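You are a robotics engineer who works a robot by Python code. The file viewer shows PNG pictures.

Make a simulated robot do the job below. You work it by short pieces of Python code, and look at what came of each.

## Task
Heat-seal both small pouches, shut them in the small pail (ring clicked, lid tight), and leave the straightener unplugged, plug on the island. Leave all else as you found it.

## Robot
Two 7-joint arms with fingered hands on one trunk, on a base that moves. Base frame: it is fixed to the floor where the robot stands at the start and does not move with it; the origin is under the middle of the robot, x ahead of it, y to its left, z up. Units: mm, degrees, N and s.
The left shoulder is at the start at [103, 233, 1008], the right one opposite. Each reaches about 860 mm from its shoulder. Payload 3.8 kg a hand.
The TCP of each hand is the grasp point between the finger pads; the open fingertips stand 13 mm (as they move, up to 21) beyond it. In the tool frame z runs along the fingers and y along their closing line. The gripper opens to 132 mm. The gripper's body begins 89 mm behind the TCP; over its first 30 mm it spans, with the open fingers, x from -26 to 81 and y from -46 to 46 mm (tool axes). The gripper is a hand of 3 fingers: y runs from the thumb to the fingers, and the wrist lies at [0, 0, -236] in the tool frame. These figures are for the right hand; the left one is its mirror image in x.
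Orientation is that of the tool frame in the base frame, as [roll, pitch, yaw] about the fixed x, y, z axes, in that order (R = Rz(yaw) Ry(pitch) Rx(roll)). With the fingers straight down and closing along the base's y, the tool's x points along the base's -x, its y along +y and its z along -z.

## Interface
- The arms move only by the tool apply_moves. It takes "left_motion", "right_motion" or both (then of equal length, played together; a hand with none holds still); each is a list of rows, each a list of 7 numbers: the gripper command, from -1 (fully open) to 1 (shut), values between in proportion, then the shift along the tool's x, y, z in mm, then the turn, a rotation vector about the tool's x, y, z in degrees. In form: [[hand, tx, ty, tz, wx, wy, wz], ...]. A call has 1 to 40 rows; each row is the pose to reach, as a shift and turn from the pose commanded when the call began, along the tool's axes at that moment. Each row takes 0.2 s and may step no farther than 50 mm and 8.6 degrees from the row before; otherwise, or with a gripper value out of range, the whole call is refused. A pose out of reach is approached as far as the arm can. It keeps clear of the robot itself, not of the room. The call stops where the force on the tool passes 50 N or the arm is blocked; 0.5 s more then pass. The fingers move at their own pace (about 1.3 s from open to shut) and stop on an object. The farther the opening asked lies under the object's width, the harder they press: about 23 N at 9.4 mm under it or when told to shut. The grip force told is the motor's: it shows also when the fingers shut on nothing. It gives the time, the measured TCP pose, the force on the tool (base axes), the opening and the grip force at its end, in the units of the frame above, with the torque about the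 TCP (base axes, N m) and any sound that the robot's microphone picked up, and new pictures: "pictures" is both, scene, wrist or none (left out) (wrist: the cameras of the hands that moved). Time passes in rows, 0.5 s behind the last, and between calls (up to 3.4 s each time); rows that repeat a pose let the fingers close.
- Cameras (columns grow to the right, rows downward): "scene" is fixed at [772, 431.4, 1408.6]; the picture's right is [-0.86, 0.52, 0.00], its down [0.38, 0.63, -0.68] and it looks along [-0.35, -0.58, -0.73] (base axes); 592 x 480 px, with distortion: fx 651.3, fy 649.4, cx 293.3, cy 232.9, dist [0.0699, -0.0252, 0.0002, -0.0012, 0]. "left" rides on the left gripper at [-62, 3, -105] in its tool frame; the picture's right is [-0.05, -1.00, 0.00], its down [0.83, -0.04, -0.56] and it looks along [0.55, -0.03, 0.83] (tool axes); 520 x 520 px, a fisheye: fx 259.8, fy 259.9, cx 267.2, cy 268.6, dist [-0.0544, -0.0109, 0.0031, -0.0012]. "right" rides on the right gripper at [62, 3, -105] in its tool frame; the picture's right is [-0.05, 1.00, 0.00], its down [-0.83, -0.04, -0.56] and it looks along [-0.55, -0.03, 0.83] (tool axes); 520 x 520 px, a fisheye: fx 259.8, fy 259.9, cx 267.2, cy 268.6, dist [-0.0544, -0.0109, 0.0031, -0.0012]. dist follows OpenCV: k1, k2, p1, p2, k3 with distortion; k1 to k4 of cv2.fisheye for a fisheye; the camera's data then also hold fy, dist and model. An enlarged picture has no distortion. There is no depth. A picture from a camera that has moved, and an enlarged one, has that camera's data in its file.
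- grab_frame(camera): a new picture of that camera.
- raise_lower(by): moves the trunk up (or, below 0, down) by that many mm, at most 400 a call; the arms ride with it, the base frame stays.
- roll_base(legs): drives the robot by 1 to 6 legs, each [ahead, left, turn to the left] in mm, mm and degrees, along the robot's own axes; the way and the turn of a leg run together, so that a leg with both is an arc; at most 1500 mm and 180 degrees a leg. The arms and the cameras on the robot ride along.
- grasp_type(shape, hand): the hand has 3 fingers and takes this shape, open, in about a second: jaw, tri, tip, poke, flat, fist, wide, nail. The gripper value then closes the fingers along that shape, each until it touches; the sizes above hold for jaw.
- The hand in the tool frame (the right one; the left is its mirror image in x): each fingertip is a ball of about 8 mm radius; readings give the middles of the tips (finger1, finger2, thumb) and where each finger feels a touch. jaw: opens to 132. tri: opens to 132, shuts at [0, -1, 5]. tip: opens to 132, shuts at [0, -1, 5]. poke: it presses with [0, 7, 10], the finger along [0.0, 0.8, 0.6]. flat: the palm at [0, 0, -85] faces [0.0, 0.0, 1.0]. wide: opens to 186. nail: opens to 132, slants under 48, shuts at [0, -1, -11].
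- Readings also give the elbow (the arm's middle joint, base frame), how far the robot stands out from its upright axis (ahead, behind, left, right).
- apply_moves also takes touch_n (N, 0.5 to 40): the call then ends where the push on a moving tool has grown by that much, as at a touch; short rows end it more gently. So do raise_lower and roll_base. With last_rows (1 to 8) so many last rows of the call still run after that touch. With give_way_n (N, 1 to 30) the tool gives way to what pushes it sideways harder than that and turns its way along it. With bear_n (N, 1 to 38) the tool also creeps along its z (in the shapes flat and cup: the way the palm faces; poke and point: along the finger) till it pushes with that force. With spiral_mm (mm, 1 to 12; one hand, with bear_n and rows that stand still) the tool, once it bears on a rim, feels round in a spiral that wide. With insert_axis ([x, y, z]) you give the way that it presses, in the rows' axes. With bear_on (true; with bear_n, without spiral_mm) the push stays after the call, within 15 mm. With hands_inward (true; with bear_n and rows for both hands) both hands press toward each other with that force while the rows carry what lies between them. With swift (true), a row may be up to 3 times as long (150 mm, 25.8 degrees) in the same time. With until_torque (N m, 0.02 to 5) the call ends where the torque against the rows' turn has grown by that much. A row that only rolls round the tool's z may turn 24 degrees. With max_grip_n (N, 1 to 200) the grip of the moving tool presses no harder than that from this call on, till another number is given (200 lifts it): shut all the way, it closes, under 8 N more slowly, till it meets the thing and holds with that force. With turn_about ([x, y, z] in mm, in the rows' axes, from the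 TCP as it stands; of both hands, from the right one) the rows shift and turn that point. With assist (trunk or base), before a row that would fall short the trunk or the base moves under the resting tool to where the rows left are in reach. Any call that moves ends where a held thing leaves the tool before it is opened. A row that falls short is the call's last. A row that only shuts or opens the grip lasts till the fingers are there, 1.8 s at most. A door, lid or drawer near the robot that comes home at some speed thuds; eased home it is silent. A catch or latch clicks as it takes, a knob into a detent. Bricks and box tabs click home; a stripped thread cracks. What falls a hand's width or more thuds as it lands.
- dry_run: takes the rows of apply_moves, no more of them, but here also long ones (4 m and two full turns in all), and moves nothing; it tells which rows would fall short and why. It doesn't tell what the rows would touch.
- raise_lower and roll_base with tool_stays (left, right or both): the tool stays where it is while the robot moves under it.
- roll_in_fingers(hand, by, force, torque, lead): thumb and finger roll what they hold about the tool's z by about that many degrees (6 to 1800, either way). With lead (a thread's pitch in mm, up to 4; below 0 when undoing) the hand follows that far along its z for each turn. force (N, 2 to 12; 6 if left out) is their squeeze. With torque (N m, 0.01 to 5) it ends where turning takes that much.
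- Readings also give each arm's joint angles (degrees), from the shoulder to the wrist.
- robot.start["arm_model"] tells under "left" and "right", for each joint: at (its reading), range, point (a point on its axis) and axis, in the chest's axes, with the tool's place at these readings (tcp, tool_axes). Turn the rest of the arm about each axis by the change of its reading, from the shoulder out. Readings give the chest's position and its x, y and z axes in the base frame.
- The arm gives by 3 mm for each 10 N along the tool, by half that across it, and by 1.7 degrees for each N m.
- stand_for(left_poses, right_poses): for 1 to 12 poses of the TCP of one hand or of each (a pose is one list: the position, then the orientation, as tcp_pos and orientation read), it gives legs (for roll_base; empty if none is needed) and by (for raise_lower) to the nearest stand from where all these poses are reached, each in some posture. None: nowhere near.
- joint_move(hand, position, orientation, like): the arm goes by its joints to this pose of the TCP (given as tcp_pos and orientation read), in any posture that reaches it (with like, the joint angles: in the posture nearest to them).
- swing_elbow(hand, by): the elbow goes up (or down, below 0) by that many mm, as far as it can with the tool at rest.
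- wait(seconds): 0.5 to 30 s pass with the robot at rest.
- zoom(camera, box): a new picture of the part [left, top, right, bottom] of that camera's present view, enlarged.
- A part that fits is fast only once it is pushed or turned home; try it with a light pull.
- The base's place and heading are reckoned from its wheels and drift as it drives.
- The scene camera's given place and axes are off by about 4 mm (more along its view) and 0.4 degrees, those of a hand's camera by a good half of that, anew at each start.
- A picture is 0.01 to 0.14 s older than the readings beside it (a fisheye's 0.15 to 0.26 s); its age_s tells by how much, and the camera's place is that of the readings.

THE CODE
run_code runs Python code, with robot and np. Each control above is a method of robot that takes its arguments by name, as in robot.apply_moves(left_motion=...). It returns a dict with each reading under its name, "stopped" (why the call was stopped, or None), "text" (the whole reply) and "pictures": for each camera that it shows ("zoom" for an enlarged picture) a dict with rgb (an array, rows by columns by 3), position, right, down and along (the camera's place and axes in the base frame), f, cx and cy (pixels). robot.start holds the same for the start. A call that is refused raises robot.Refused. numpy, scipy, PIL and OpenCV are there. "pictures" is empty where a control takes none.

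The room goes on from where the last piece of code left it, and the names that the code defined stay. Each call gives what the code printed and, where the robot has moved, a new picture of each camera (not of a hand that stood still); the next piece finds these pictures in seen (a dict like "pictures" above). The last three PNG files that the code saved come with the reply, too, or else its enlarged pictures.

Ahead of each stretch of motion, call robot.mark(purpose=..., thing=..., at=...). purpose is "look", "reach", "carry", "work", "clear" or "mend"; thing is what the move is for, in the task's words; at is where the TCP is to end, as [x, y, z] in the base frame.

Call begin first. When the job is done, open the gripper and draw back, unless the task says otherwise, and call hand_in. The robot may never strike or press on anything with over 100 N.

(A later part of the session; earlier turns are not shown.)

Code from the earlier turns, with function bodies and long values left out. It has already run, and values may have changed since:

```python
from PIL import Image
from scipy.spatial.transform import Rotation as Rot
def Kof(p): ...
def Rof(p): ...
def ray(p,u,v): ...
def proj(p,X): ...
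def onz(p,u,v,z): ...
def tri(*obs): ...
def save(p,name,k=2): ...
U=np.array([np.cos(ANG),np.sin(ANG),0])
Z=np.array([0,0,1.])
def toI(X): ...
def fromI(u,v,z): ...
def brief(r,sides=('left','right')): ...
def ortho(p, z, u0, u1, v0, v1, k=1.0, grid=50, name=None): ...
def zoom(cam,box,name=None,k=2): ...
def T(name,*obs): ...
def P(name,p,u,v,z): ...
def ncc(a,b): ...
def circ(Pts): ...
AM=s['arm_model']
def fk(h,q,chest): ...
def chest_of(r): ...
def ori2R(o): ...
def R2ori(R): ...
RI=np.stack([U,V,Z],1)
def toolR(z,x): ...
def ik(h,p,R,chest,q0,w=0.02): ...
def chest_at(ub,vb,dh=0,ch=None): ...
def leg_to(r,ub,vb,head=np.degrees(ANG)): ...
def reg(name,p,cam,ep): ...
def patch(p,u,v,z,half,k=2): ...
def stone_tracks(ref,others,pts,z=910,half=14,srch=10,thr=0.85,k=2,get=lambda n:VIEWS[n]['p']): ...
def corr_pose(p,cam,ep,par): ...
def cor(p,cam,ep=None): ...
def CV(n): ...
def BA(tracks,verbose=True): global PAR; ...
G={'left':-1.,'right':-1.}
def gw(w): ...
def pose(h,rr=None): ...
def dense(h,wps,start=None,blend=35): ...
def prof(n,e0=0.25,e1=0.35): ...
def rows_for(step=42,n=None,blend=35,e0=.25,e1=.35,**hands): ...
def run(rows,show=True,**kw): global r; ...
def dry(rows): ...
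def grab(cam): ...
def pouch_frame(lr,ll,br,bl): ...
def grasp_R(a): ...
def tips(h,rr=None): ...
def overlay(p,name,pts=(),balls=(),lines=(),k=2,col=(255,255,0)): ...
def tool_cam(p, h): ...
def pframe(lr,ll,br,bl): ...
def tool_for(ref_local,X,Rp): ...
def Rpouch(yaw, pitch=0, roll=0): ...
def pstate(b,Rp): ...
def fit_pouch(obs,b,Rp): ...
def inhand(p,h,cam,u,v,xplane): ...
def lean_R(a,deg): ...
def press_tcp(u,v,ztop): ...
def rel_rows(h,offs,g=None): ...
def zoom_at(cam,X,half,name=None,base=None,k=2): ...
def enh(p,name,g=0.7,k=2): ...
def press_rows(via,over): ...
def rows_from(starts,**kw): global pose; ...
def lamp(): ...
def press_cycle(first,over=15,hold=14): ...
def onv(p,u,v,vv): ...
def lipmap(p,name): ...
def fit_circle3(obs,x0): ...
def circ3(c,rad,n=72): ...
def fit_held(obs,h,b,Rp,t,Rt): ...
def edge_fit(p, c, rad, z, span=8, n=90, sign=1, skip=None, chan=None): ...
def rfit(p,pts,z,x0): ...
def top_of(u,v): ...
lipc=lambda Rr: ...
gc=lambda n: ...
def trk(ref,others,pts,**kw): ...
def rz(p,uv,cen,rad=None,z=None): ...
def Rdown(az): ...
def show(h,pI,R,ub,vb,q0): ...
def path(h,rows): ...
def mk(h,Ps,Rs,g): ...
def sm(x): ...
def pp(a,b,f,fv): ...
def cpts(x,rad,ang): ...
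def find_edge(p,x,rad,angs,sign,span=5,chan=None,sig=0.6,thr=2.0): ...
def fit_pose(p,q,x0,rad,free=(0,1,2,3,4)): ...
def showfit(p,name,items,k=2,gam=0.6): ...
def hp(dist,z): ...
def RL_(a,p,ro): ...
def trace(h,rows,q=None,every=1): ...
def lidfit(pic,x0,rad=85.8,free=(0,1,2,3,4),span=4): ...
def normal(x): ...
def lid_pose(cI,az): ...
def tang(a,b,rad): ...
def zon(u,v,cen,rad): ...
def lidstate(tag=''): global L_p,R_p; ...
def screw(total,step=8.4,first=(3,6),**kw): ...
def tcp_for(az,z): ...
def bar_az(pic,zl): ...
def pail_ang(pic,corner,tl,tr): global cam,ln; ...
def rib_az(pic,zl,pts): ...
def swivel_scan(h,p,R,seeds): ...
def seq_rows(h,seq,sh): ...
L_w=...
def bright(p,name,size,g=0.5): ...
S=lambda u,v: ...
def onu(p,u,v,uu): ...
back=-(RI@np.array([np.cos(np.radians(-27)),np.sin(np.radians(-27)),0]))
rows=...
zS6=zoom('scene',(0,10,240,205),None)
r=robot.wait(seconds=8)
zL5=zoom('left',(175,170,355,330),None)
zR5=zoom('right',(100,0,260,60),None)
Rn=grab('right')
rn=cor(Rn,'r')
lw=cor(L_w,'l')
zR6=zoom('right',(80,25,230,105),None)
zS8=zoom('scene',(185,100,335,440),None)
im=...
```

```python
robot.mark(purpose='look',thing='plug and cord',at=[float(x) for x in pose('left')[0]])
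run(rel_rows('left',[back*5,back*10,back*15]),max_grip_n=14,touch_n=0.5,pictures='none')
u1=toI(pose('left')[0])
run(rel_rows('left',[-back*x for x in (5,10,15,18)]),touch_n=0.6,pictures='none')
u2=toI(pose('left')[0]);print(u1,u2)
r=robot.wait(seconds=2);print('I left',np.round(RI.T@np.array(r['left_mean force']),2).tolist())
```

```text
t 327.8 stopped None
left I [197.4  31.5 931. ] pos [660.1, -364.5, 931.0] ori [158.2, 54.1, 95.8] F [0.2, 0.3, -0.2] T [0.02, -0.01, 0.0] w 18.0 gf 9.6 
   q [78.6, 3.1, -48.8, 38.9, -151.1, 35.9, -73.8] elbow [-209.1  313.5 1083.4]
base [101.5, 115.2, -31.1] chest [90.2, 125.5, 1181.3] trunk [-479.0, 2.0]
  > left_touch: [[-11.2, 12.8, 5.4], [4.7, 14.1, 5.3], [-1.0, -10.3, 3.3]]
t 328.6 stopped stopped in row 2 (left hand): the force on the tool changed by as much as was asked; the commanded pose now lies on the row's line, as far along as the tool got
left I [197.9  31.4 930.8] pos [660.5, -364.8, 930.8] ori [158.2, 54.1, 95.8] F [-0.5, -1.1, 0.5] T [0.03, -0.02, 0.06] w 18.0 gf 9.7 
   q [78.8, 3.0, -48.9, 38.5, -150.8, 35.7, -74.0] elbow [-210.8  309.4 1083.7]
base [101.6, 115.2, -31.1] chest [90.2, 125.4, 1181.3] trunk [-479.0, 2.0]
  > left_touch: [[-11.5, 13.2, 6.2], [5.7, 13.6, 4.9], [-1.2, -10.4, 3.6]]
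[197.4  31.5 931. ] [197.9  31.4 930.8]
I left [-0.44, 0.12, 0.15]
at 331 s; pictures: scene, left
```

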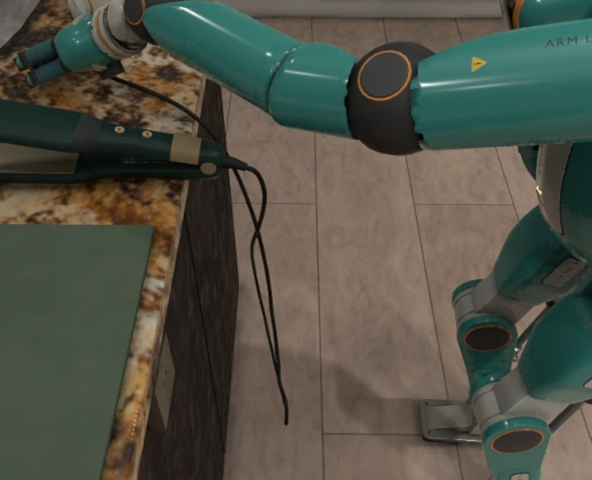

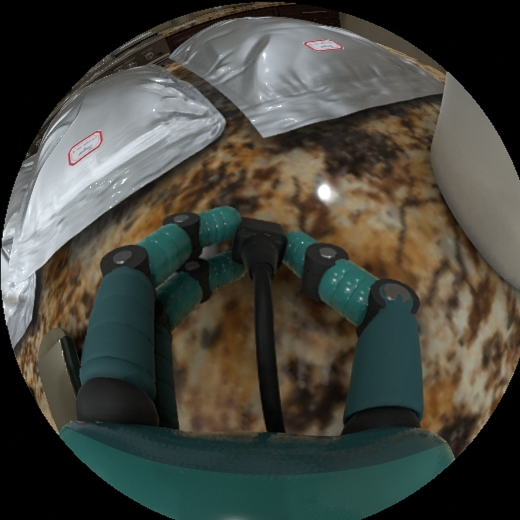

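```python
run(rel_rows('left',[Z*4,Z*6-back*1,Z*6-back*6,Z*6-back*11,Z*6-back*16]),touch_n=1.2,pictures='none')
print(toI(pose('left')[0]))
r=robot.wait(seconds=6);print('I left',np.round(RI.T@np.array(r['left_mean force']),2).tolist())
zL5=zoom('left',(175,170,355,330),None);bright(zL5,'z1.png',(1040,1040),0.5)
zS6=zoom('scene',(0,10,240,205),None);bright(zS6,'z2.png',(1184,966),0.6)
```

```text
t 332.9 stopped None
left I [212.7  22.2 938. ] pos [668.3, -380.4, 938.0] ori [158.3, 54.3, 95.8] F [-0.7, 0.9, -1.2] T [-0.01, 0.0, 0.01] w 17.2 gf 10.0 
   q [84.9, -2.6, -47.4, 22.4, -142.8, 29.2, -82.8] elbow [-214.7  269.3 1111.6]
base [101.5, 115.2, -31.1] chest [90.2, 125.5, 1181.3] trunk [-479.0, 2.0]
  > left_touch: [[-10.9, 12.4, 6.4], [4.6, 14.5, 5.2], [-0.4, -10.0, 2.9]]
[212.7  22.2 938. ]
I left [-0.95, 0.14, -0.33]
at 339 s; pictures: scene, left, z1.png, z2.png
```

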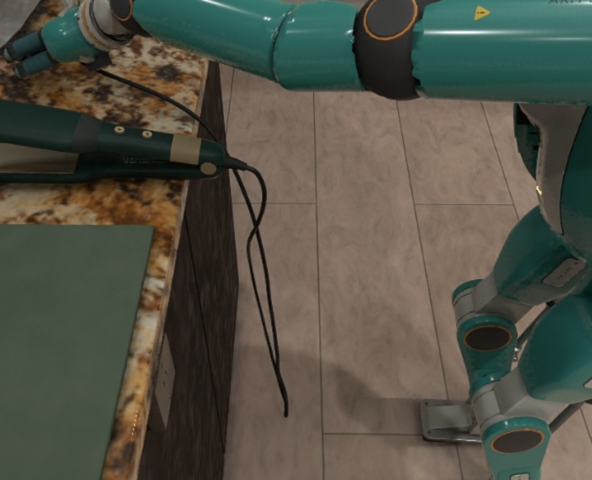

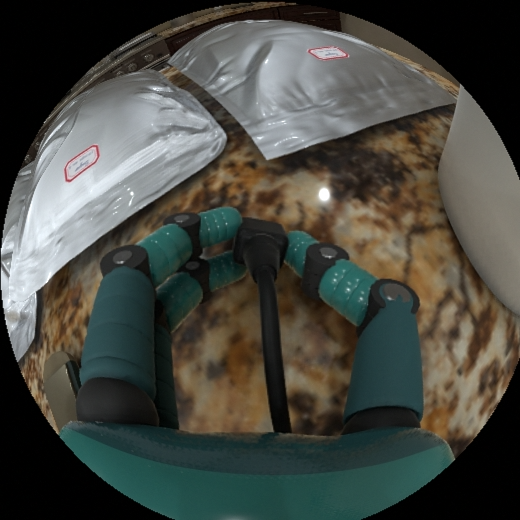

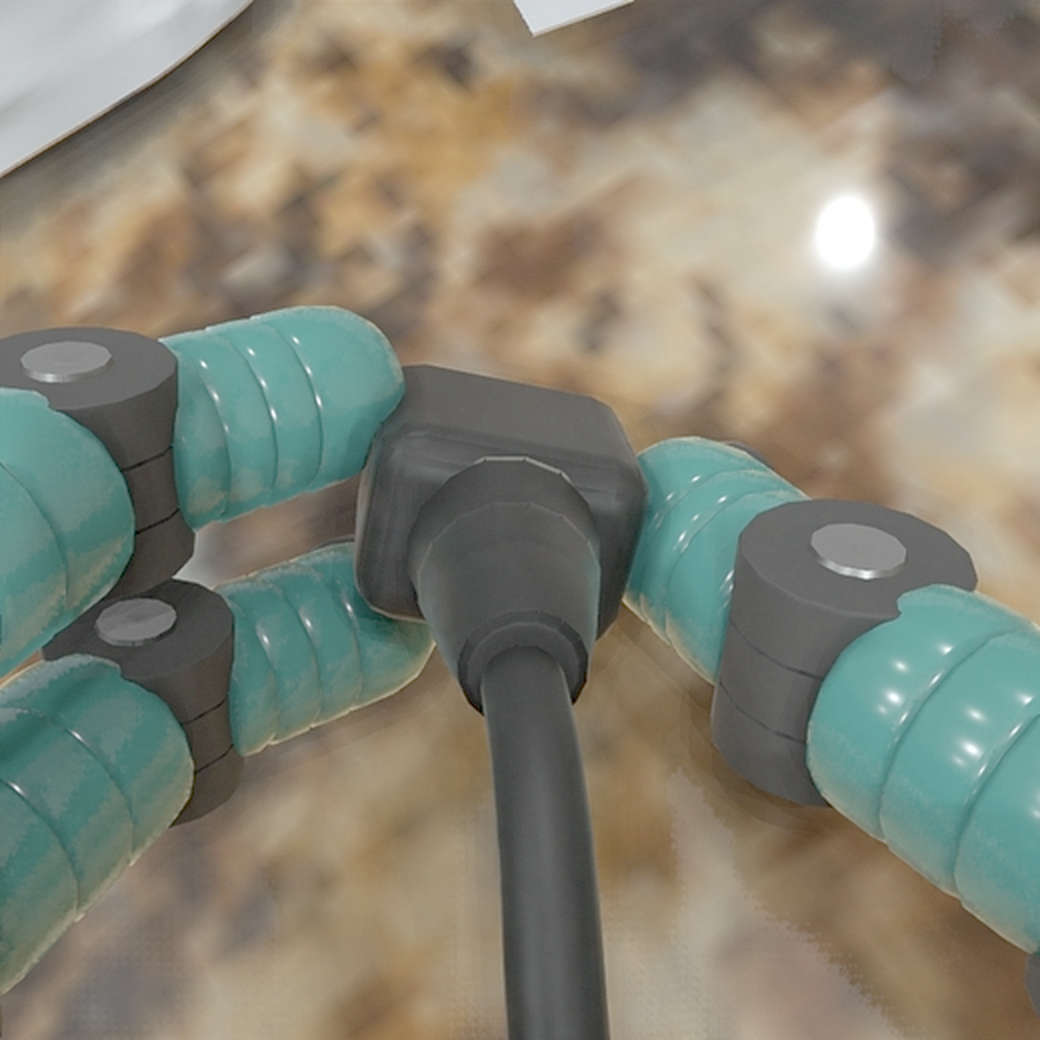

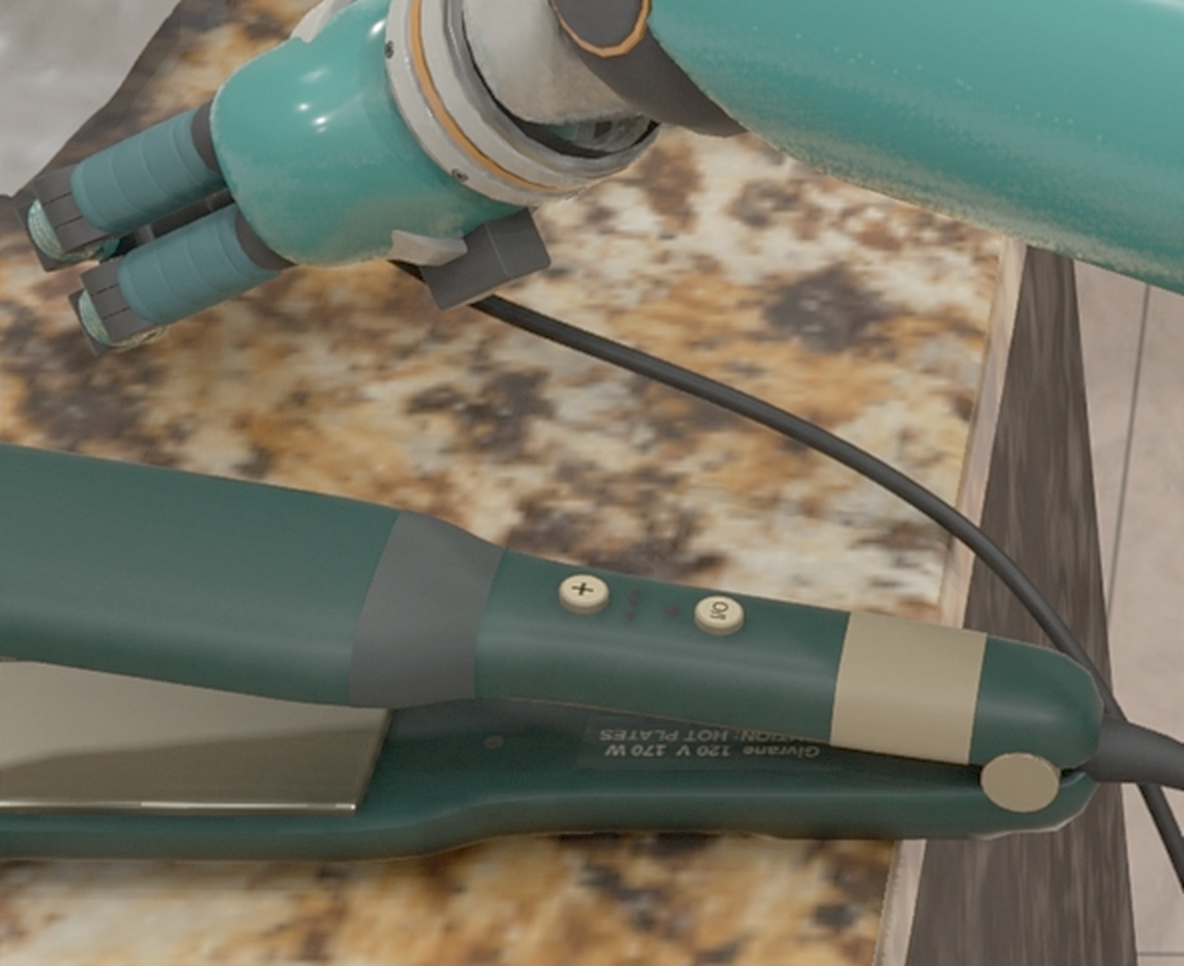

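```python
ps=grab('scene');pl=grab('left');pr=grab('right')
save(ps,'s.png',2);bright(pl,'l.png',(1040,1040),0.8);bright(pr,'r.png',(1040,1040),0.7)
brief(r)
```

```text
t 338.9 stopped None
left I [213.2  22.1 937.8] pos [668.7, -380.7, 937.8] ori [158.3, 54.2, 95.8] F [-1.0, 0.0, 0.1] T [0.01, -0.01, 0.03] w 17.5 gf 10.4 
   q [85.1, -2.8, -47.3, 21.7, -142.4, 28.9, -83.2] elbow [-214.3  269.  1113.6]
right I [-164.  -131.1 1122.5] pos [266.8, -315.7, 1122.5] ori [-179.8, -0.1, -7.6] F [0.6, 0.8, 0.0] T [0.02, 0.03, 0.01] w 99.0 gf 0.0 
   q [145.3, 86.4, -123.3, 116.7, 121.5, -81.8, 111.6] elbow [-390.6 -324.  1384.4]
base [101.5, 115.2, -31.1] chest [90.2, 125.4, 1181.3] trunk [-479.0, 2.0]
at 339 s; pictures: s.png, l.png, r.png
```

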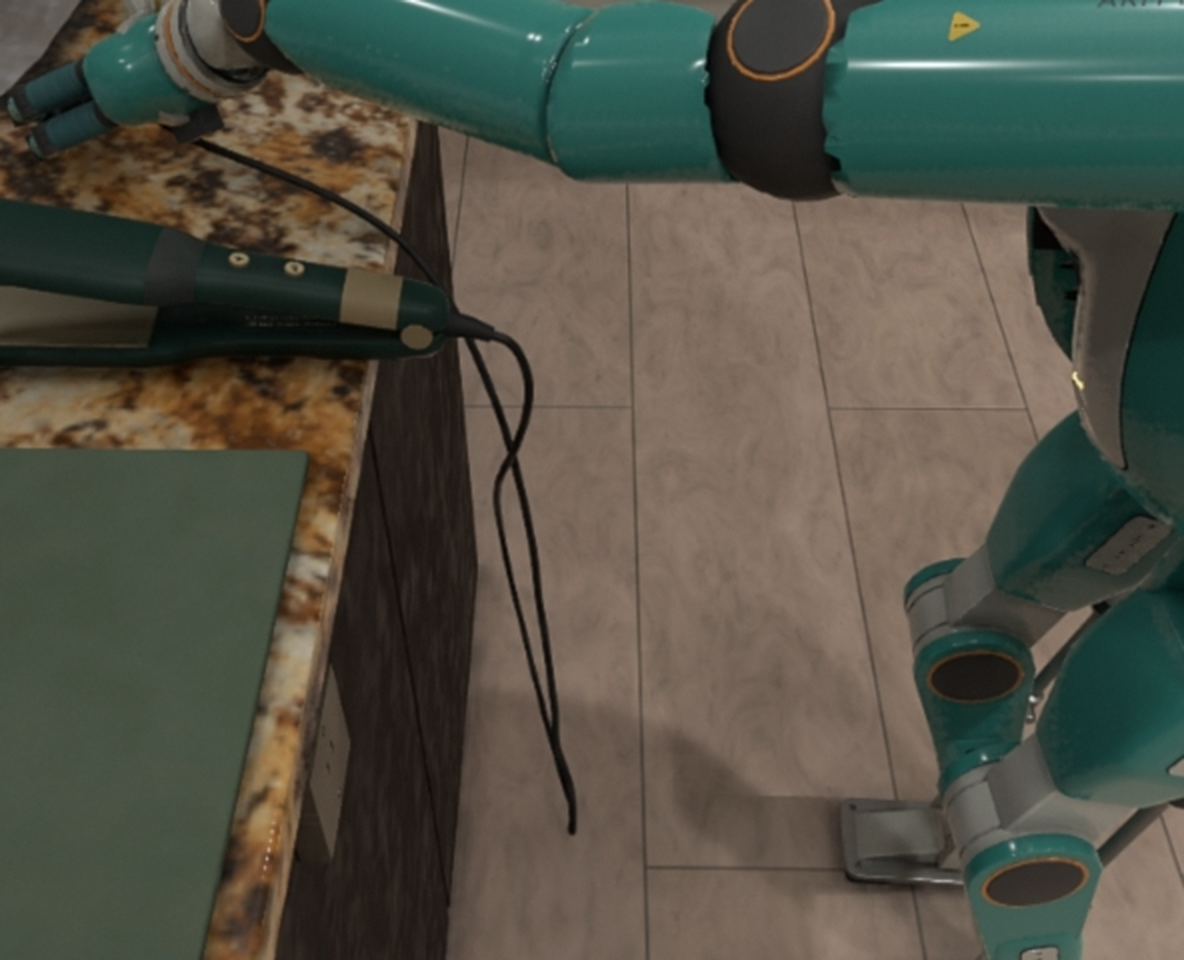

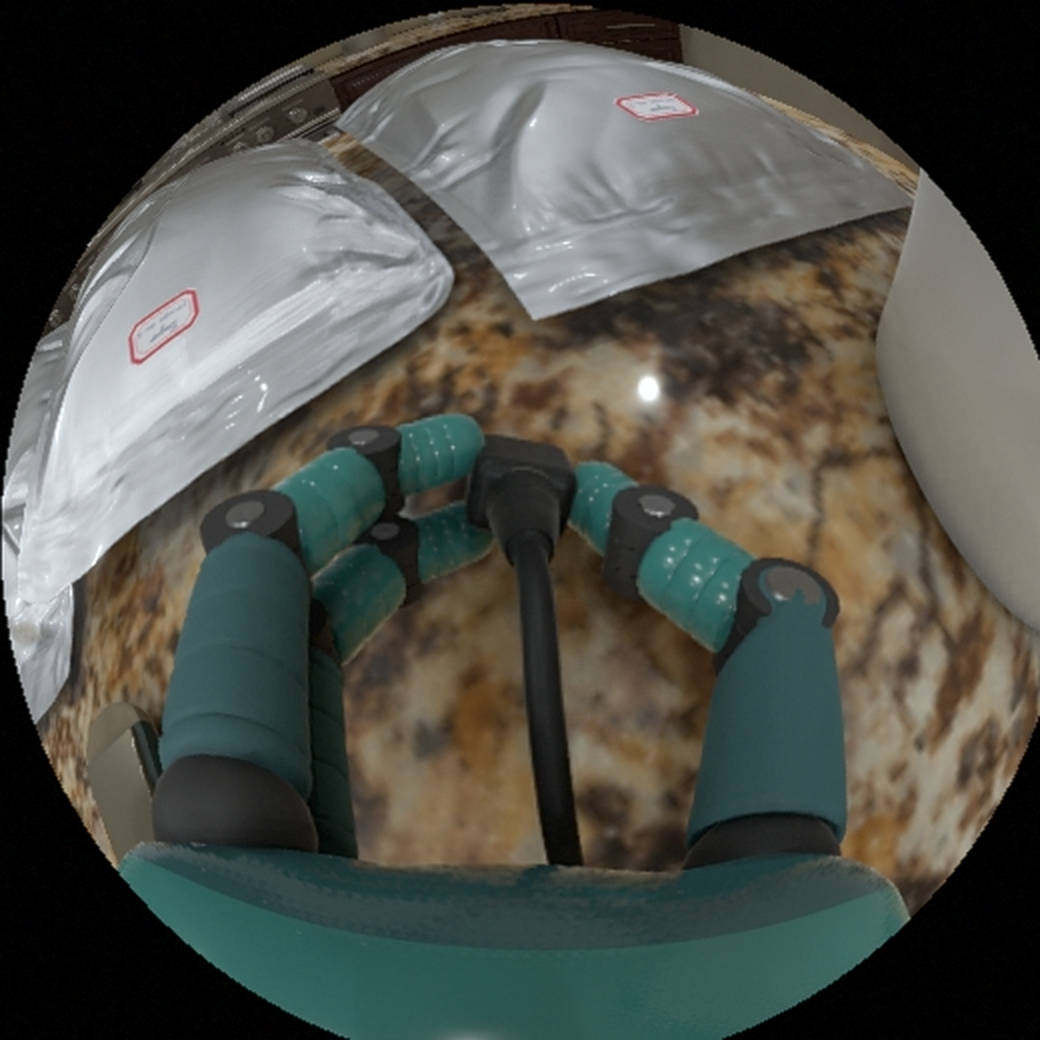

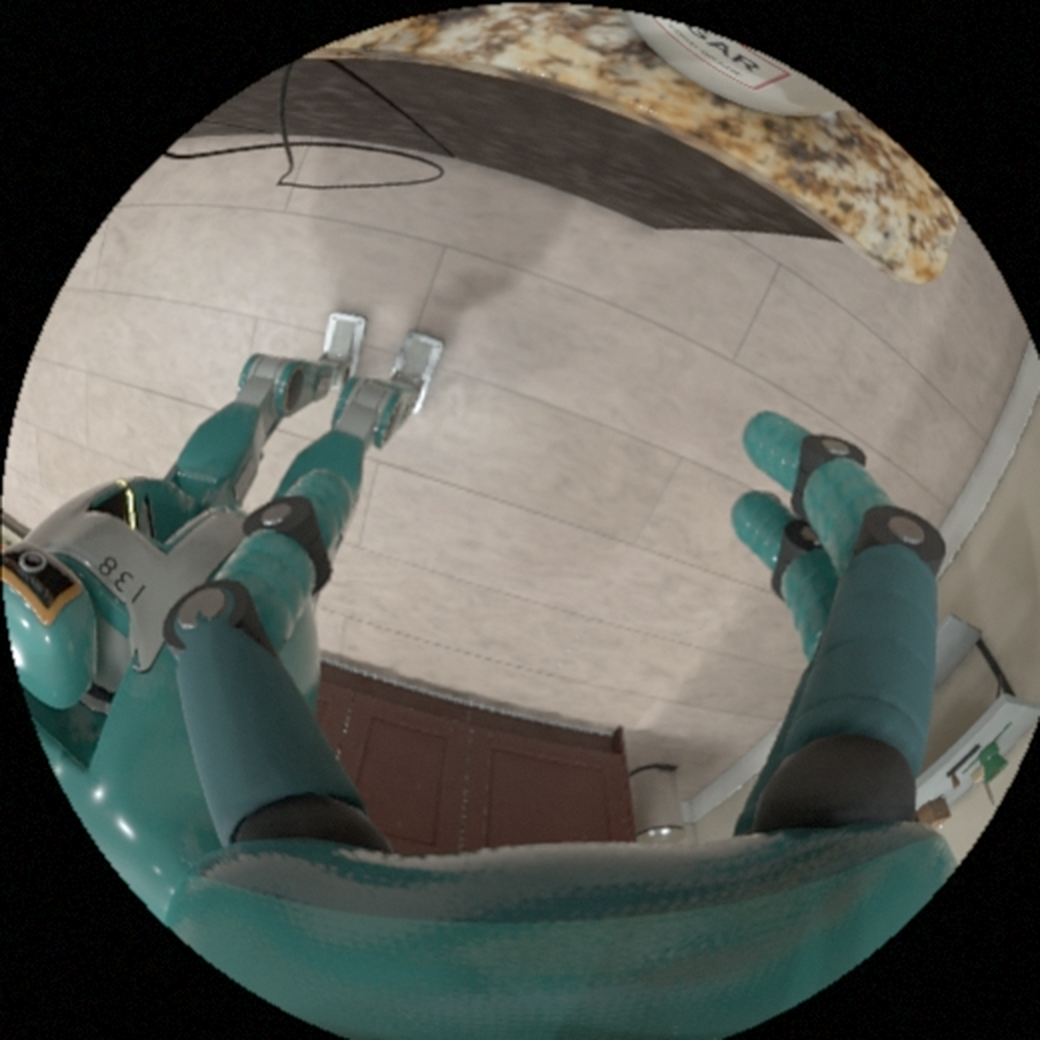

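```python
zr=zoom('right',(60,10,250,140));bright(zr,'zr.png',(1200,int(1200*zr['rgb'].shape[0]/zr['rgb'].shape[1])),0.55)
zs=zoom('scene',(160,80,340,260));bright(zs,'zs.png',(1000,int(1000*zs['rgb'].shape[0]/zs['rgb'].shape[1])),0.55)
print(zr['rgb'].shape,zs['rgb'].shape, toI(zr['position']),toI(zs['position']))
```

```text
(520, 520, 3) (483, 592, 3) [-105.1 -111.  1225.7] [-120.5  769.7 1408.6]
at 339 s; pictures: zr.png, zs.png
```

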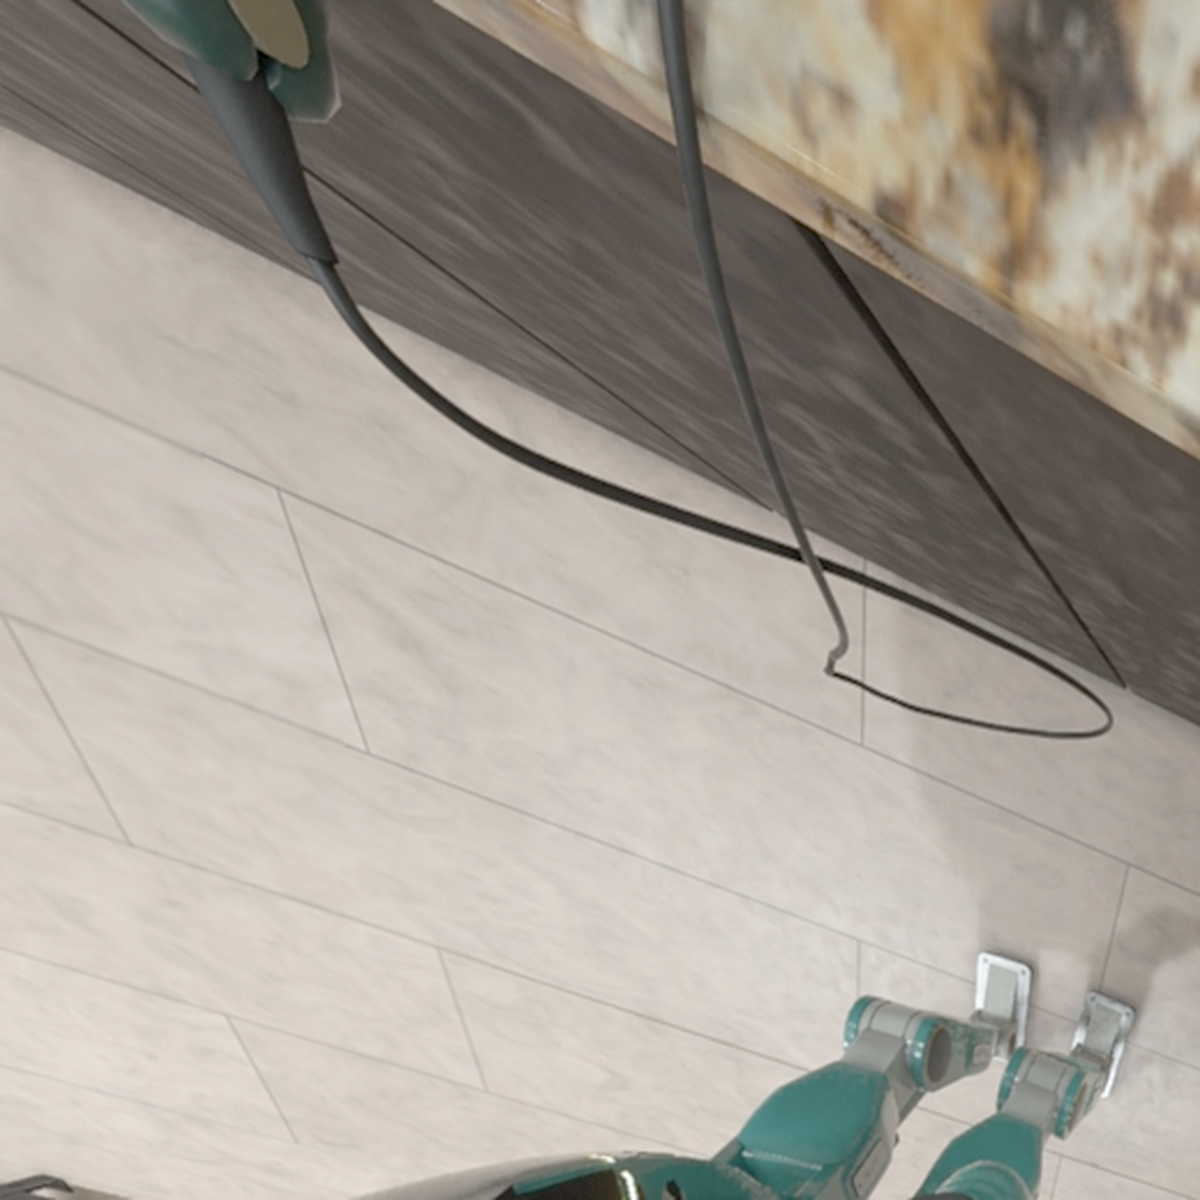

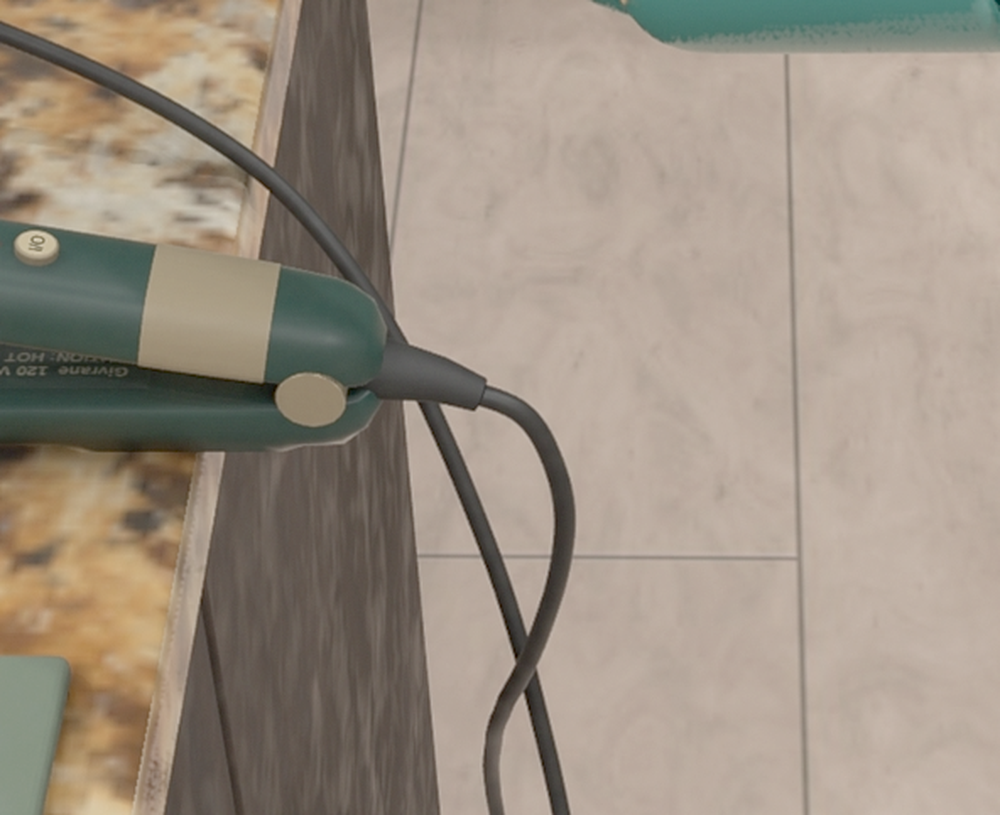

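```python
def cpts(p,pts,W):
    k=p['rgb'].shape[1]/W;pts=np.array(pts,float);s=np.r_[0,np.cumsum(np.linalg.norm(np.diff(pts,axis=0),axis=1))]
    from scipy.interpolate import CubicSpline
    return (CubicSpline(s,pts)(np.linspace(0,s[-1],400))+.5)*k-.5
def curve3(pa,A,pb,B,n=12):
    Rb=[ray(pb,*x) for x in B];ob=Rb[0][0];Db=np.array([x[1] for x in Rb]);out=[]
    for x in A[::len(A)//n]:
        o,d=ray(pa,*x);nn=np.cross(d,Db);e=(nn@(ob-o))/np.linalg.norm(nn,axis=1);i=np.argmin(abs(e))
        t=np.linalg.lstsq(np.stack([d,-Db[i]],1),ob-o,rcond=None)[0];X=o+t[0]*d;out.append(X);print(np.round(toI(X)),round(e[i],1))
    return np.array(out)
try: zsc,zrc=cor(zs,'s'),cor(zr,'r');print(toI(zsc['position']),toI(zrc['position']),np.degrees(np.arccos(np.dot(zsc['along'],zs['along']))),np.degrees(np.arccos(np.dot(zrc['along'],zr['along']))))
except Exception as e: print(e)
zs2=dict(zs);zs2['position']=np.array(zs['position'])-4.9*U
A=cpts(zs,[(0,33),(100,75),(200,130),(260,170),(310,222),(355,275),(395,335),(430,410),(470,500),(505,595),(535,700),(560,810)],1000)
B=cpts(zr,[(668,0),(678,80),(690,160),(705,245),(725,325),(755,420),(785,500),(810,560),(835,615),(843,645),(830,668)],1200)
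C1=curve3(zs2,A,zr,B,16)
print()
A2=cpts(zs,[(485,395),(530,415),(558,470),(565,530),(552,600),(525,675),(500,720),(493,770),(495,812)],1000)
B2=cpts(zr,[(320,262),(360,330),(430,400),(520,455),(620,495),(720,528),(810,560),(920,603),(1030,657),(1100,705)],1200)
C2=curve3(zs2,A2,zr,B2,10)
print(toI(fk('right',np.array(r['right_joint angles']),chest_of(r))[2][0]),AM['right']['range'])
```

```text
[-109.   766.3 1410.7] [-111.8 -110.6 1228.5] 1.1114793518439854 1.2177721038157645
[ 66.  94. 946.] -56.4
[ 51.  94. 938.] -39.8
[ 36.  95. 930.] -23.2
[ 22.  98. 921.] -6.7
[  7. 101. 913.] 0.1
[ -6. 106. 903.] -0.1
[-17. 111. 891.] 0.0
[-28. 115. 877.] 0.1
[-37. 120. 862.] 0.0
[-44. 126. 845.] 0.1
[-51. 131. 827.] 0.1
[-57. 137. 809.] 0.2
[-63. 143. 790.] 0.1
[-69. 149. 771.] 0.0
[-73. 156. 751.] 0.2
[-77. 163. 731.] 0.2

[-70. 205. 914.] 0.2
[-75. 140. 849.] 0.0
[-85. 189. 879.] 0.4
[-88. 197. 870.] 3.9
[-88. 206. 861.] 4.4
[-86. 213. 851.] 2.4
[-81. 213. 833.] 0.0
[-74. 195. 798.] 0.0
[-64. 169. 752.] 0.0
[-72. 268. 843.] -0.0
[-523.5  -19.8 1178.7] [[-66.0, 170.0], [-23.0, 147.0], [-147.0, 147.0], [2.0, 144.0], [-164.0, 164.0], [-115.0, 115.0], [-172.0, 172.0]]
at 339 s; pictures: none, as the robot has not moved
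```

```python
Pc=np.array([-39.,122.,857.]);cx_=np.array([.40,-.275,.875])
def RRc(a,p):
    a,p=np.radians([a,p]);return toolR([np.cos(a)*np.cos(p),np.sin(a)*np.cos(p),-np.sin(p)],cx_)
print(gw(40),gw(14),G)
for a,p in [(25,20),(35,25),(25,32),(45,25)]:
    Rc=RRc(a,p);P1=fromI(*Pc)-70*Rc[:,2]
    rows=rows_for(right=[(P1,Rc,gw(50)),(fromI(*Pc)+4*Rc[:,2],Rc,gw(36))])
    print(a,p,np.round(toI(P1)));dry(rows);trace('right',rows,every=4)
```

```text
0.3939393939393939 0.7878787878787878 {'left': 1.0, 'right': -0.5151515151515151}
25 20 [-99.  94. 881.]
14 rows: right hand would fall short: row 7 (row 7: joint 4, 7 at its end (1 is at the shoulder); short by 35.0 mm and 8.0 degrees; another posture of the arm reaches the last pose; with assist the robot looks for a place from which the rows are in reach)
right fingertips at the last pose, as now bent (base frame): [[503.0, -222.0, 841.0], [497.0, -211.0, 820.0], [526.0, -112.0, 877.0]]
1 [-161. -121. 1112.] [ 145.   87. -123.  119.  120.  -78.  114.] 0.0 el [-392. -329. 1381.] wr [-171. -130. 1347.] clear 150
5 [-137.  -37. 1021.] [ 131.   87. -124.  140.   78.  -42.  157.] 0.0 el [-369. -336. 1351.] wr [-235.  -99. 1227.] clear 137
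9 [-108.   63.  915.] [ 23.  46. -42. 139.   5. -64. 159.] 0.0 el [-407. -296.  955.] wr [-290.  -31. 1032.] clear 160
13 [-46. 119. 860.] [ 22.  30. -45. 117. -15. -46. 164.] 0.0 el [-412. -221.  903.] wr [-247.   25.  940.] clear 162
14 [-36. 124. 856.] [ 23.  29. -45. 114. -15. -46. 164.] 0.0 el [-405. -215.  902.] wr [-237.   30.  936.] clear 161
35 25 [-91.  86. 887.]
13 rows: every row is in reach
right fingertips at the last pose, as now bent (base frame): [[510.0, -221.0, 838.0], [501.0, -210.0, 818.0], [520.0, -111.0, 878.0]]
1 [-160. -120. 1111.] [ 144.   87. -123.  119.  120.  -77.  114.] 0.0 el [-391. -329. 1381.] wr [-170. -130. 1347.] clear 149
5 [-130.  -30. 1012.] [ 128.   86. -125.  137.   80.  -37.  152.] 0.0 el [-363. -336. 1347.] wr [-222. -107. 1216.] clear 131
9 [-93.  74. 900.] [ 34.  56. -53. 133.   7. -49. 172.] 0.0 el [-369. -326. 1014.] wr [-261.  -46. 1014.] clear 156
13 [-36. 124. 855.] [ 36.  42. -55. 115.  -1. -41. 171.] 0.0 el [-348. -265.  965.] wr [-211.    1.  955.] clear 163
25 32 [-93.  97. 894.]
13 rows: every row is in reach
right fingertips at the last pose, as now bent (base frame): [[499.0, -221.0, 840.0], [489.0, -210.0, 821.0], [531.0, -113.0, 874.0]]
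1 [-160. -120. 1111.] [ 145.   87. -123.  119.  120.  -77.  115.] 0.0 el [-390. -327. 1382.] wr [-170. -128. 1347.] clear 149
5 [-131.  -24. 1015.] [ 130.   81. -124.  137.   79.  -42.  161.] 0.0 el [-347. -318. 1360.] wr [-223.  -82. 1224.] clear 137
9 [-94.  86. 905.] [ 38.  47. -53. 135.   9. -71. 172.] 0.0 el [-339. -284.  989.] wr [-267.    2. 1041.] clear 168
13 [-36. 123. 855.] [ 38.  37. -55. 117.   1. -60. 172.] 0.0 el [-331. -237.  957.] wr [-217.   39.  980.] clear 162
45 25 [-84.  77. 887.]
13 rows: every row is in reach
right fingertips at the last pose, as now bent (base frame): [[519.0, -219.0, 836.0], [508.0, -209.0, 817.0], [512.0, -110.0, 880.0]]
1 [-160. -121. 1111.] [ 144.   87. -123.  119.  120.  -77.  113.] 0.0 el [-391. -329. 1380.] wr [-169. -132. 1346.] clear 148
5 [-126.  -34. 1012.] [ 129.   87. -127.  134.   91.  -34.  137.] 0.0 el [-368. -339. 1345.] wr [-207. -122. 1215.] clear 124
9 [-87.  67. 899.] [ 41.  65. -60. 128.  15. -32. 172.] 0.0 el [-355. -347. 1066.] wr [-232.  -80. 1013.] clear 146
13 [-36. 125. 855.] [ 42.  49. -61. 112.   8. -28. 171.] 0.0 el [-327. -287. 1004.] wr [-188.  -27.  955.] clear 163
at 339 s; pictures: scene
```

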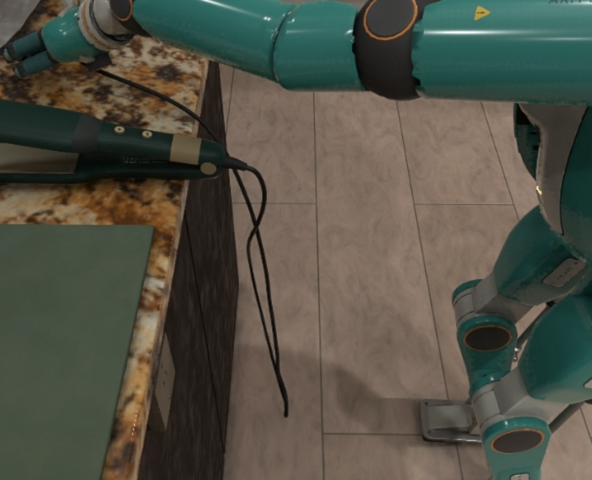

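```python
cx_=np.array([.40,-.275,.875])
Rc0=RRc(38,24)
for ro in (-8,8):
    Rc=Rc0@Rot.from_euler('z',ro,degrees=True).as_matrix();P1=fromI(*Pc)-75*Rc[:,2]
    rows=rows_for(right=[(P1,Rc,gw(54)),(fromI(*Pc)-2*Rc[:,2],Rc,gw(40))])
    print(ro,np.round(RI.T@Rc,2).T);dry(rows);qq=trace('right',rows,every=4)
```

```text
-8 [[ 0.5 -0.   0.9]
 [ 0.5 -0.8 -0.3]
 [ 0.7  0.6 -0.4]]
13 rows: every row is in reach
right fingertips at the last pose, as now bent (base frame): [[511.0, -222.0, 847.0], [502.0, -215.0, 826.0], [508.0, -108.0, 875.0]]
1 [-161. -121. 1111.] [ 144.   87. -123.  119.  120.  -77.  114.] 0.0 el [-392. -329. 1380.] wr [-171. -130. 1347.] clear 148
5 [-131.  -33. 1013.] [ 128.   87. -125.  137.   80.  -37.  147.] 0.0 el [-368. -339. 1345.] wr [-224. -110. 1216.] clear 127
9 [-95.  68. 901.] [ 39.  62. -60. 133.   4. -43. 172.] 0.0 el [-359. -340. 1047.] wr [-259.  -61. 1012.] clear 150
13 [-40. 121. 858.] [ 40.  47. -61. 115.  -3. -37. 171.] 0.0 el [-335. -282.  990.] wr [-210.  -12.  954.] clear 161
8 [[ 0.6 -0.3  0.7]
 [ 0.3 -0.8 -0.5]
 [ 0.7  0.6 -0.4]]
14 rows: every row is in reach
right fingertips at the last pose, as now bent (base frame): [[504.0, -218.0, 833.0], [495.0, -205.0, 815.0], [515.0, -115.0, 888.0]]
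1 [-161. -122. 1112.] [ 144.   87. -123.  119.  121.  -78.  114.] 0.0 el [-391. -329. 1381.] wr [-169. -132. 1348.] clear 149
5 [-134.  -42. 1023.] [ 132.   88. -127.  135.   93.  -38.  141.] 0.0 el [-377. -341. 1350.] wr [-213. -121. 1232.] clear 133
9 [-103.   52.  919.] [ 35.  64. -49. 136.  22. -46. 172.] 0.0 el [-373. -351. 1052.] wr [-255.  -76. 1047.] clear 151
13 [-49. 115. 862.] [ 31.  43. -50. 117.   4. -37. 171.] 0.0 el [-371. -276.  958.] wr [-218.  -18.  958.] clear 166
14 [-40. 121. 858.] [ 32.  42. -50. 115.   4. -37. 171.] 0.0 el [-365. -268.  955.] wr [-210.  -12.  954.] clear 167
at 339 s; pictures: scene
```

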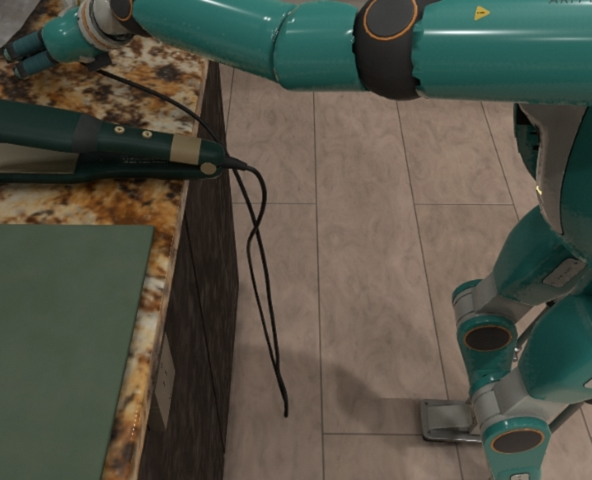

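```python
Rc=Rc0@Rot.from_euler('z',-6,degrees=True).as_matrix();P1=fromI(*Pc)-75*Rc[:,2];P2=fromI(*Pc)-2*Rc[:,2]
rows=rows_for(step=36,right=[(P1,Rc,gw(52)),(P2,Rc,gw(40))])
t_=dry(rows)
if 'every row is in reach' in t_:
    robot.mark(purpose='reach',thing="straightener's cord",at=[float(x) for x in P2])
    run(rows);brief(r,['left'])
    pr=grab('right');overlay(pr,'r.png',lines=[C1[4:]],pts=[pose('right')[0]]);save(grab('scene'),'s.png');bright(grab('left'),'l.png',(780,780),.8)
```

```text
16 rows: every row is in reach
right fingertips at the last pose, as now bent (base frame): [[510.0, -222.0, 845.0], [501.0, -214.0, 825.0], [509.0, -108.0, 876.0]]
t 343.1 stopped None
right I [-41.1 120.4 857.2] pos [502.5, -164.6, 857.2] ori [-139.6, -57.7, -38.4] F [0.9, -0.5, -0.5] T [0.03, -0.01, 0.04] w 40.1 gf 0.0 
   q [28.6, 39.1, -46.6, 114.7, 7.4, -37.2, 150.2] elbow [-377.9 -263.7  943.4]
base [101.6, 115.2, -31.1] chest [90.2, 125.4, 1181.4] trunk [-479.0, 2.0]
  > left_touch: [[-10.3, 12.4, 5.6], [5.1, 13.2, 5.0], [-0.6, -9.8, 3.5]]
t 343.1 stopped None
left I [212.8  22.3 937.7] pos [668.5, -380.4, 937.7] ori [158.3, 54.2, 95.7] F [-0.1, 0.8, -0.4] T [0.02, 0.0, 0.04] w 17.2 gf 10.3 
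   q [85.1, -2.5, -48.5, 22.2, -141.8, 28.9, -82.6] elbow [-214.7  268.8 1111.2]
base [101.6, 115.2, -31.1] chest [90.2, 125.4, 1181.4] trunk [-479.0, 2.0]
at 343 s; pictures: scene, right, r.png, s.png, l.png
```

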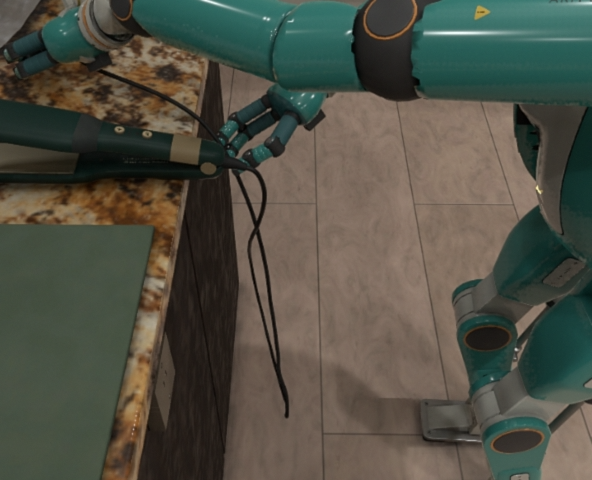

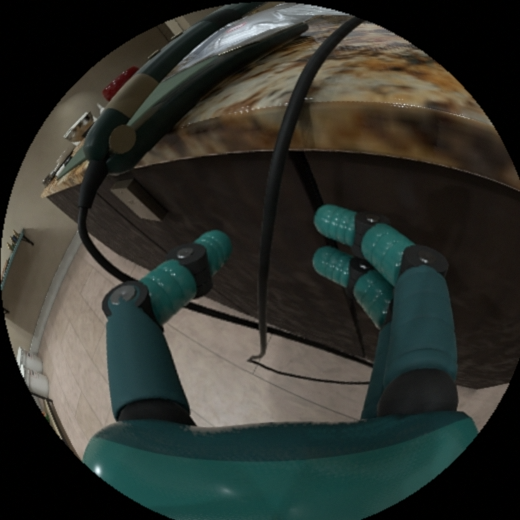

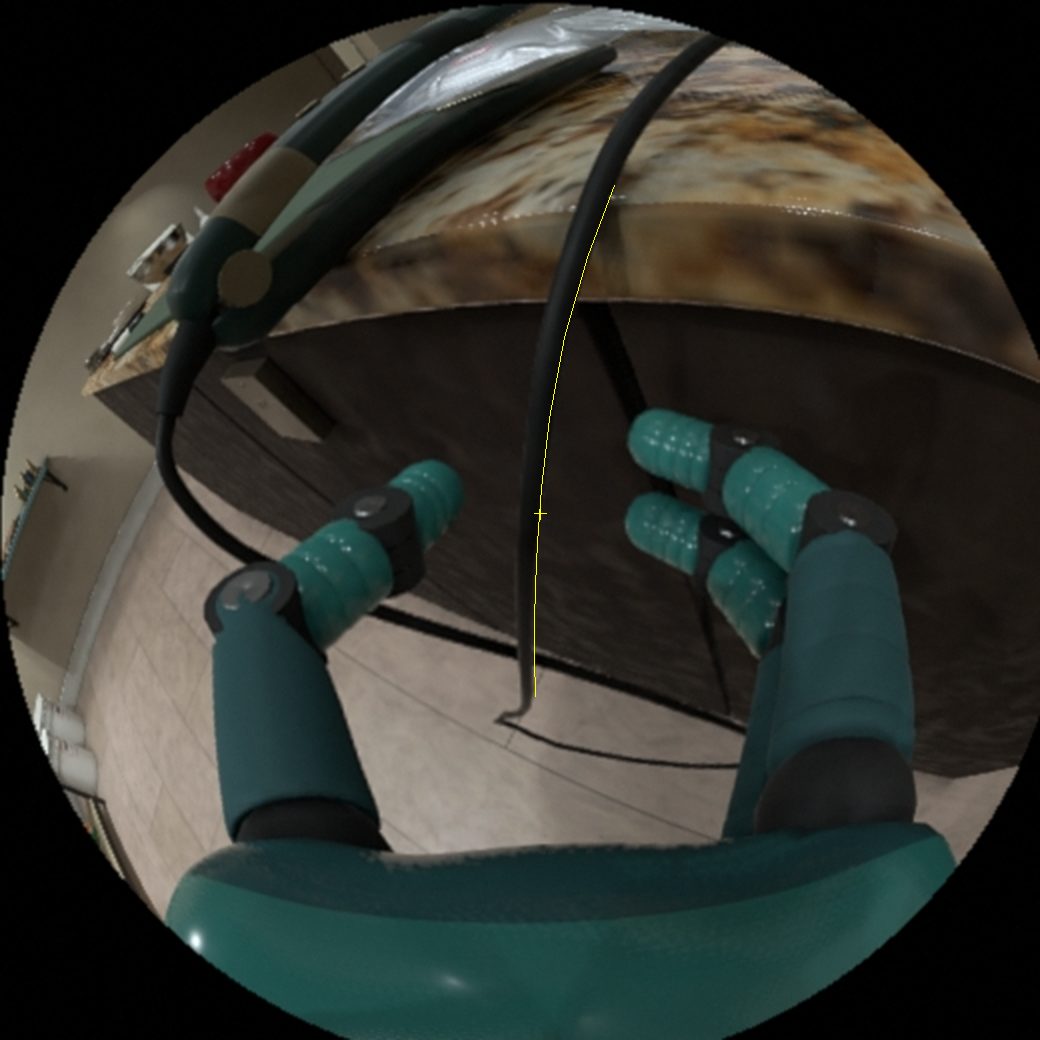

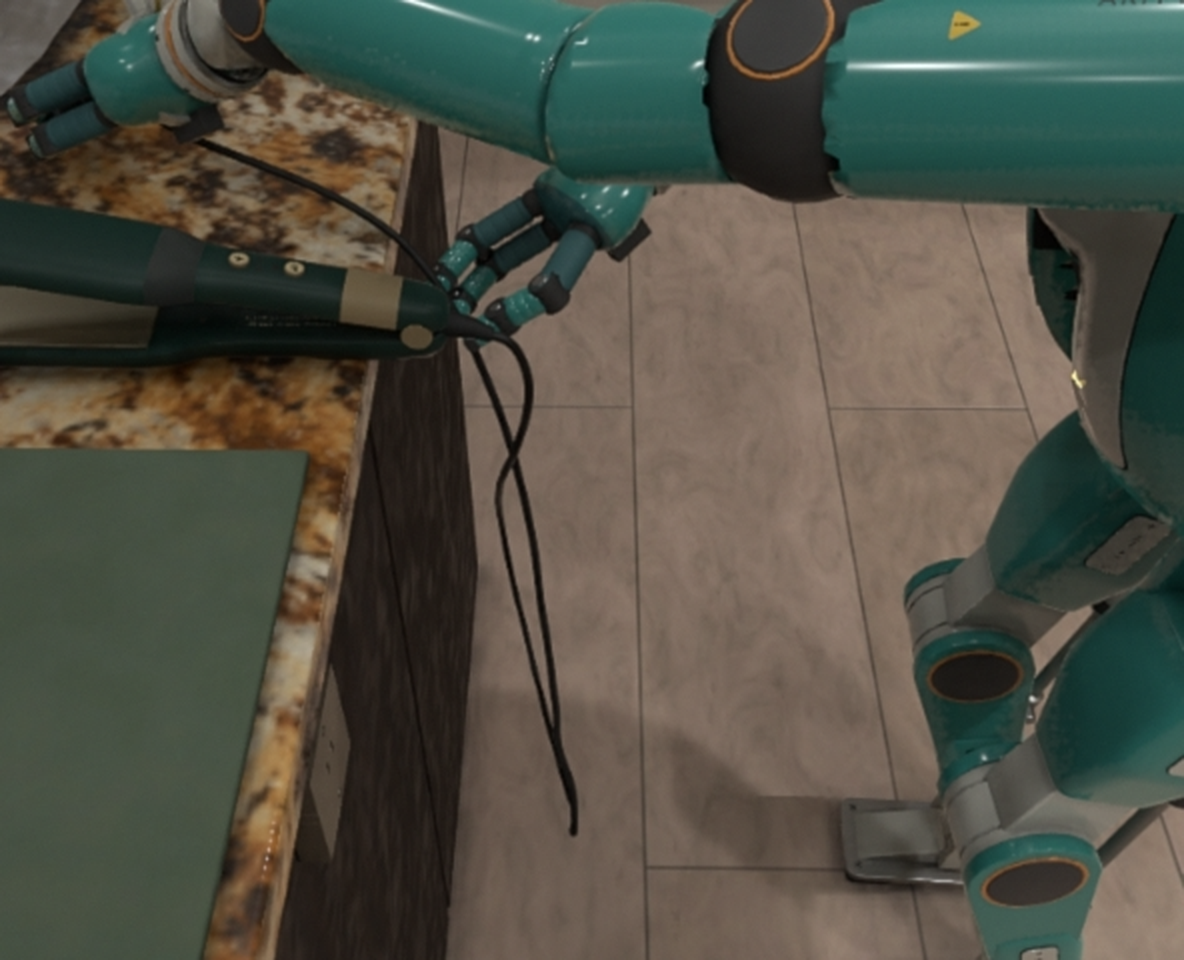

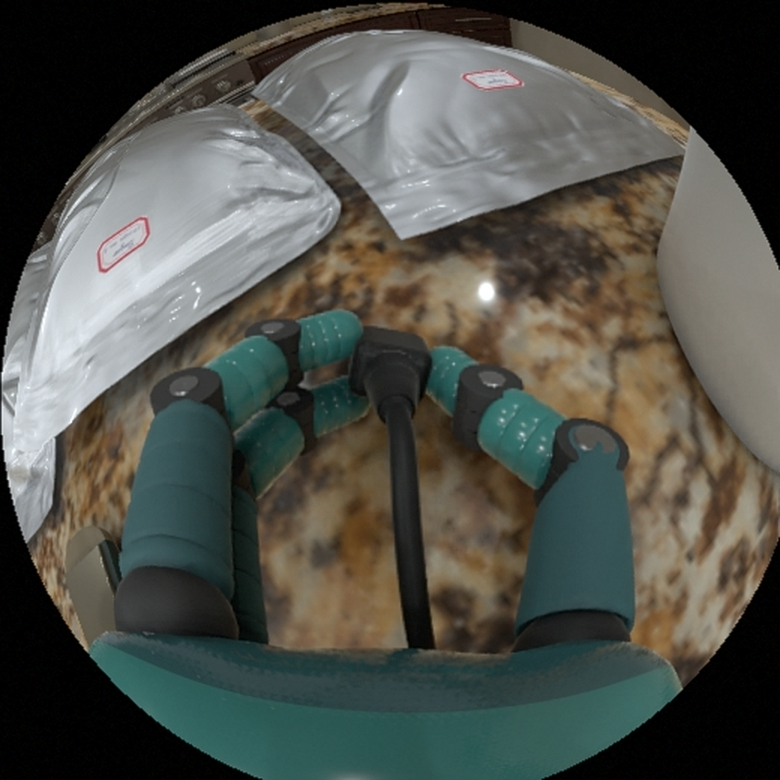

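```python
zs=zoom('scene',(190,105,290,195));zs2=dict(zs);zs2['position']=np.array(zs['position'])-4.9*U
zs2['rgb']=np.clip((zs['rgb']/255.)**.55*255,0,255).astype('uint8')
t,Rt=pose('right');print([ (k,r[k]) for k in r if k.startswith('right_') and ('tip' in k or 'finger' in k)])
tp=tips('right')
overlay(zs2,'zs.png',balls=[(x,8) for x in tp],lines=[C1[4:]],pts=[t])
print(np.round((C1[6:12]-t)@Rt,1))
```

```text
[('right_finger_force', 0.0), ('right_fingertips', [[11.6, 27.6, 5.0], [-11.9, 27.3, 5.6], [-0.1, -28.7, 4.3]])]
[[ 41.8   6.8  -1.9]
 [ 24.1   3.2  -1.4]
 [  5.9   0.6   1.1]
 [-12.4  -1.3   6. ]
 [-31.1  -2.8  11.4]
 [-50.3  -4.2  17. ]]
at 343 s; pictures: zs.png
```

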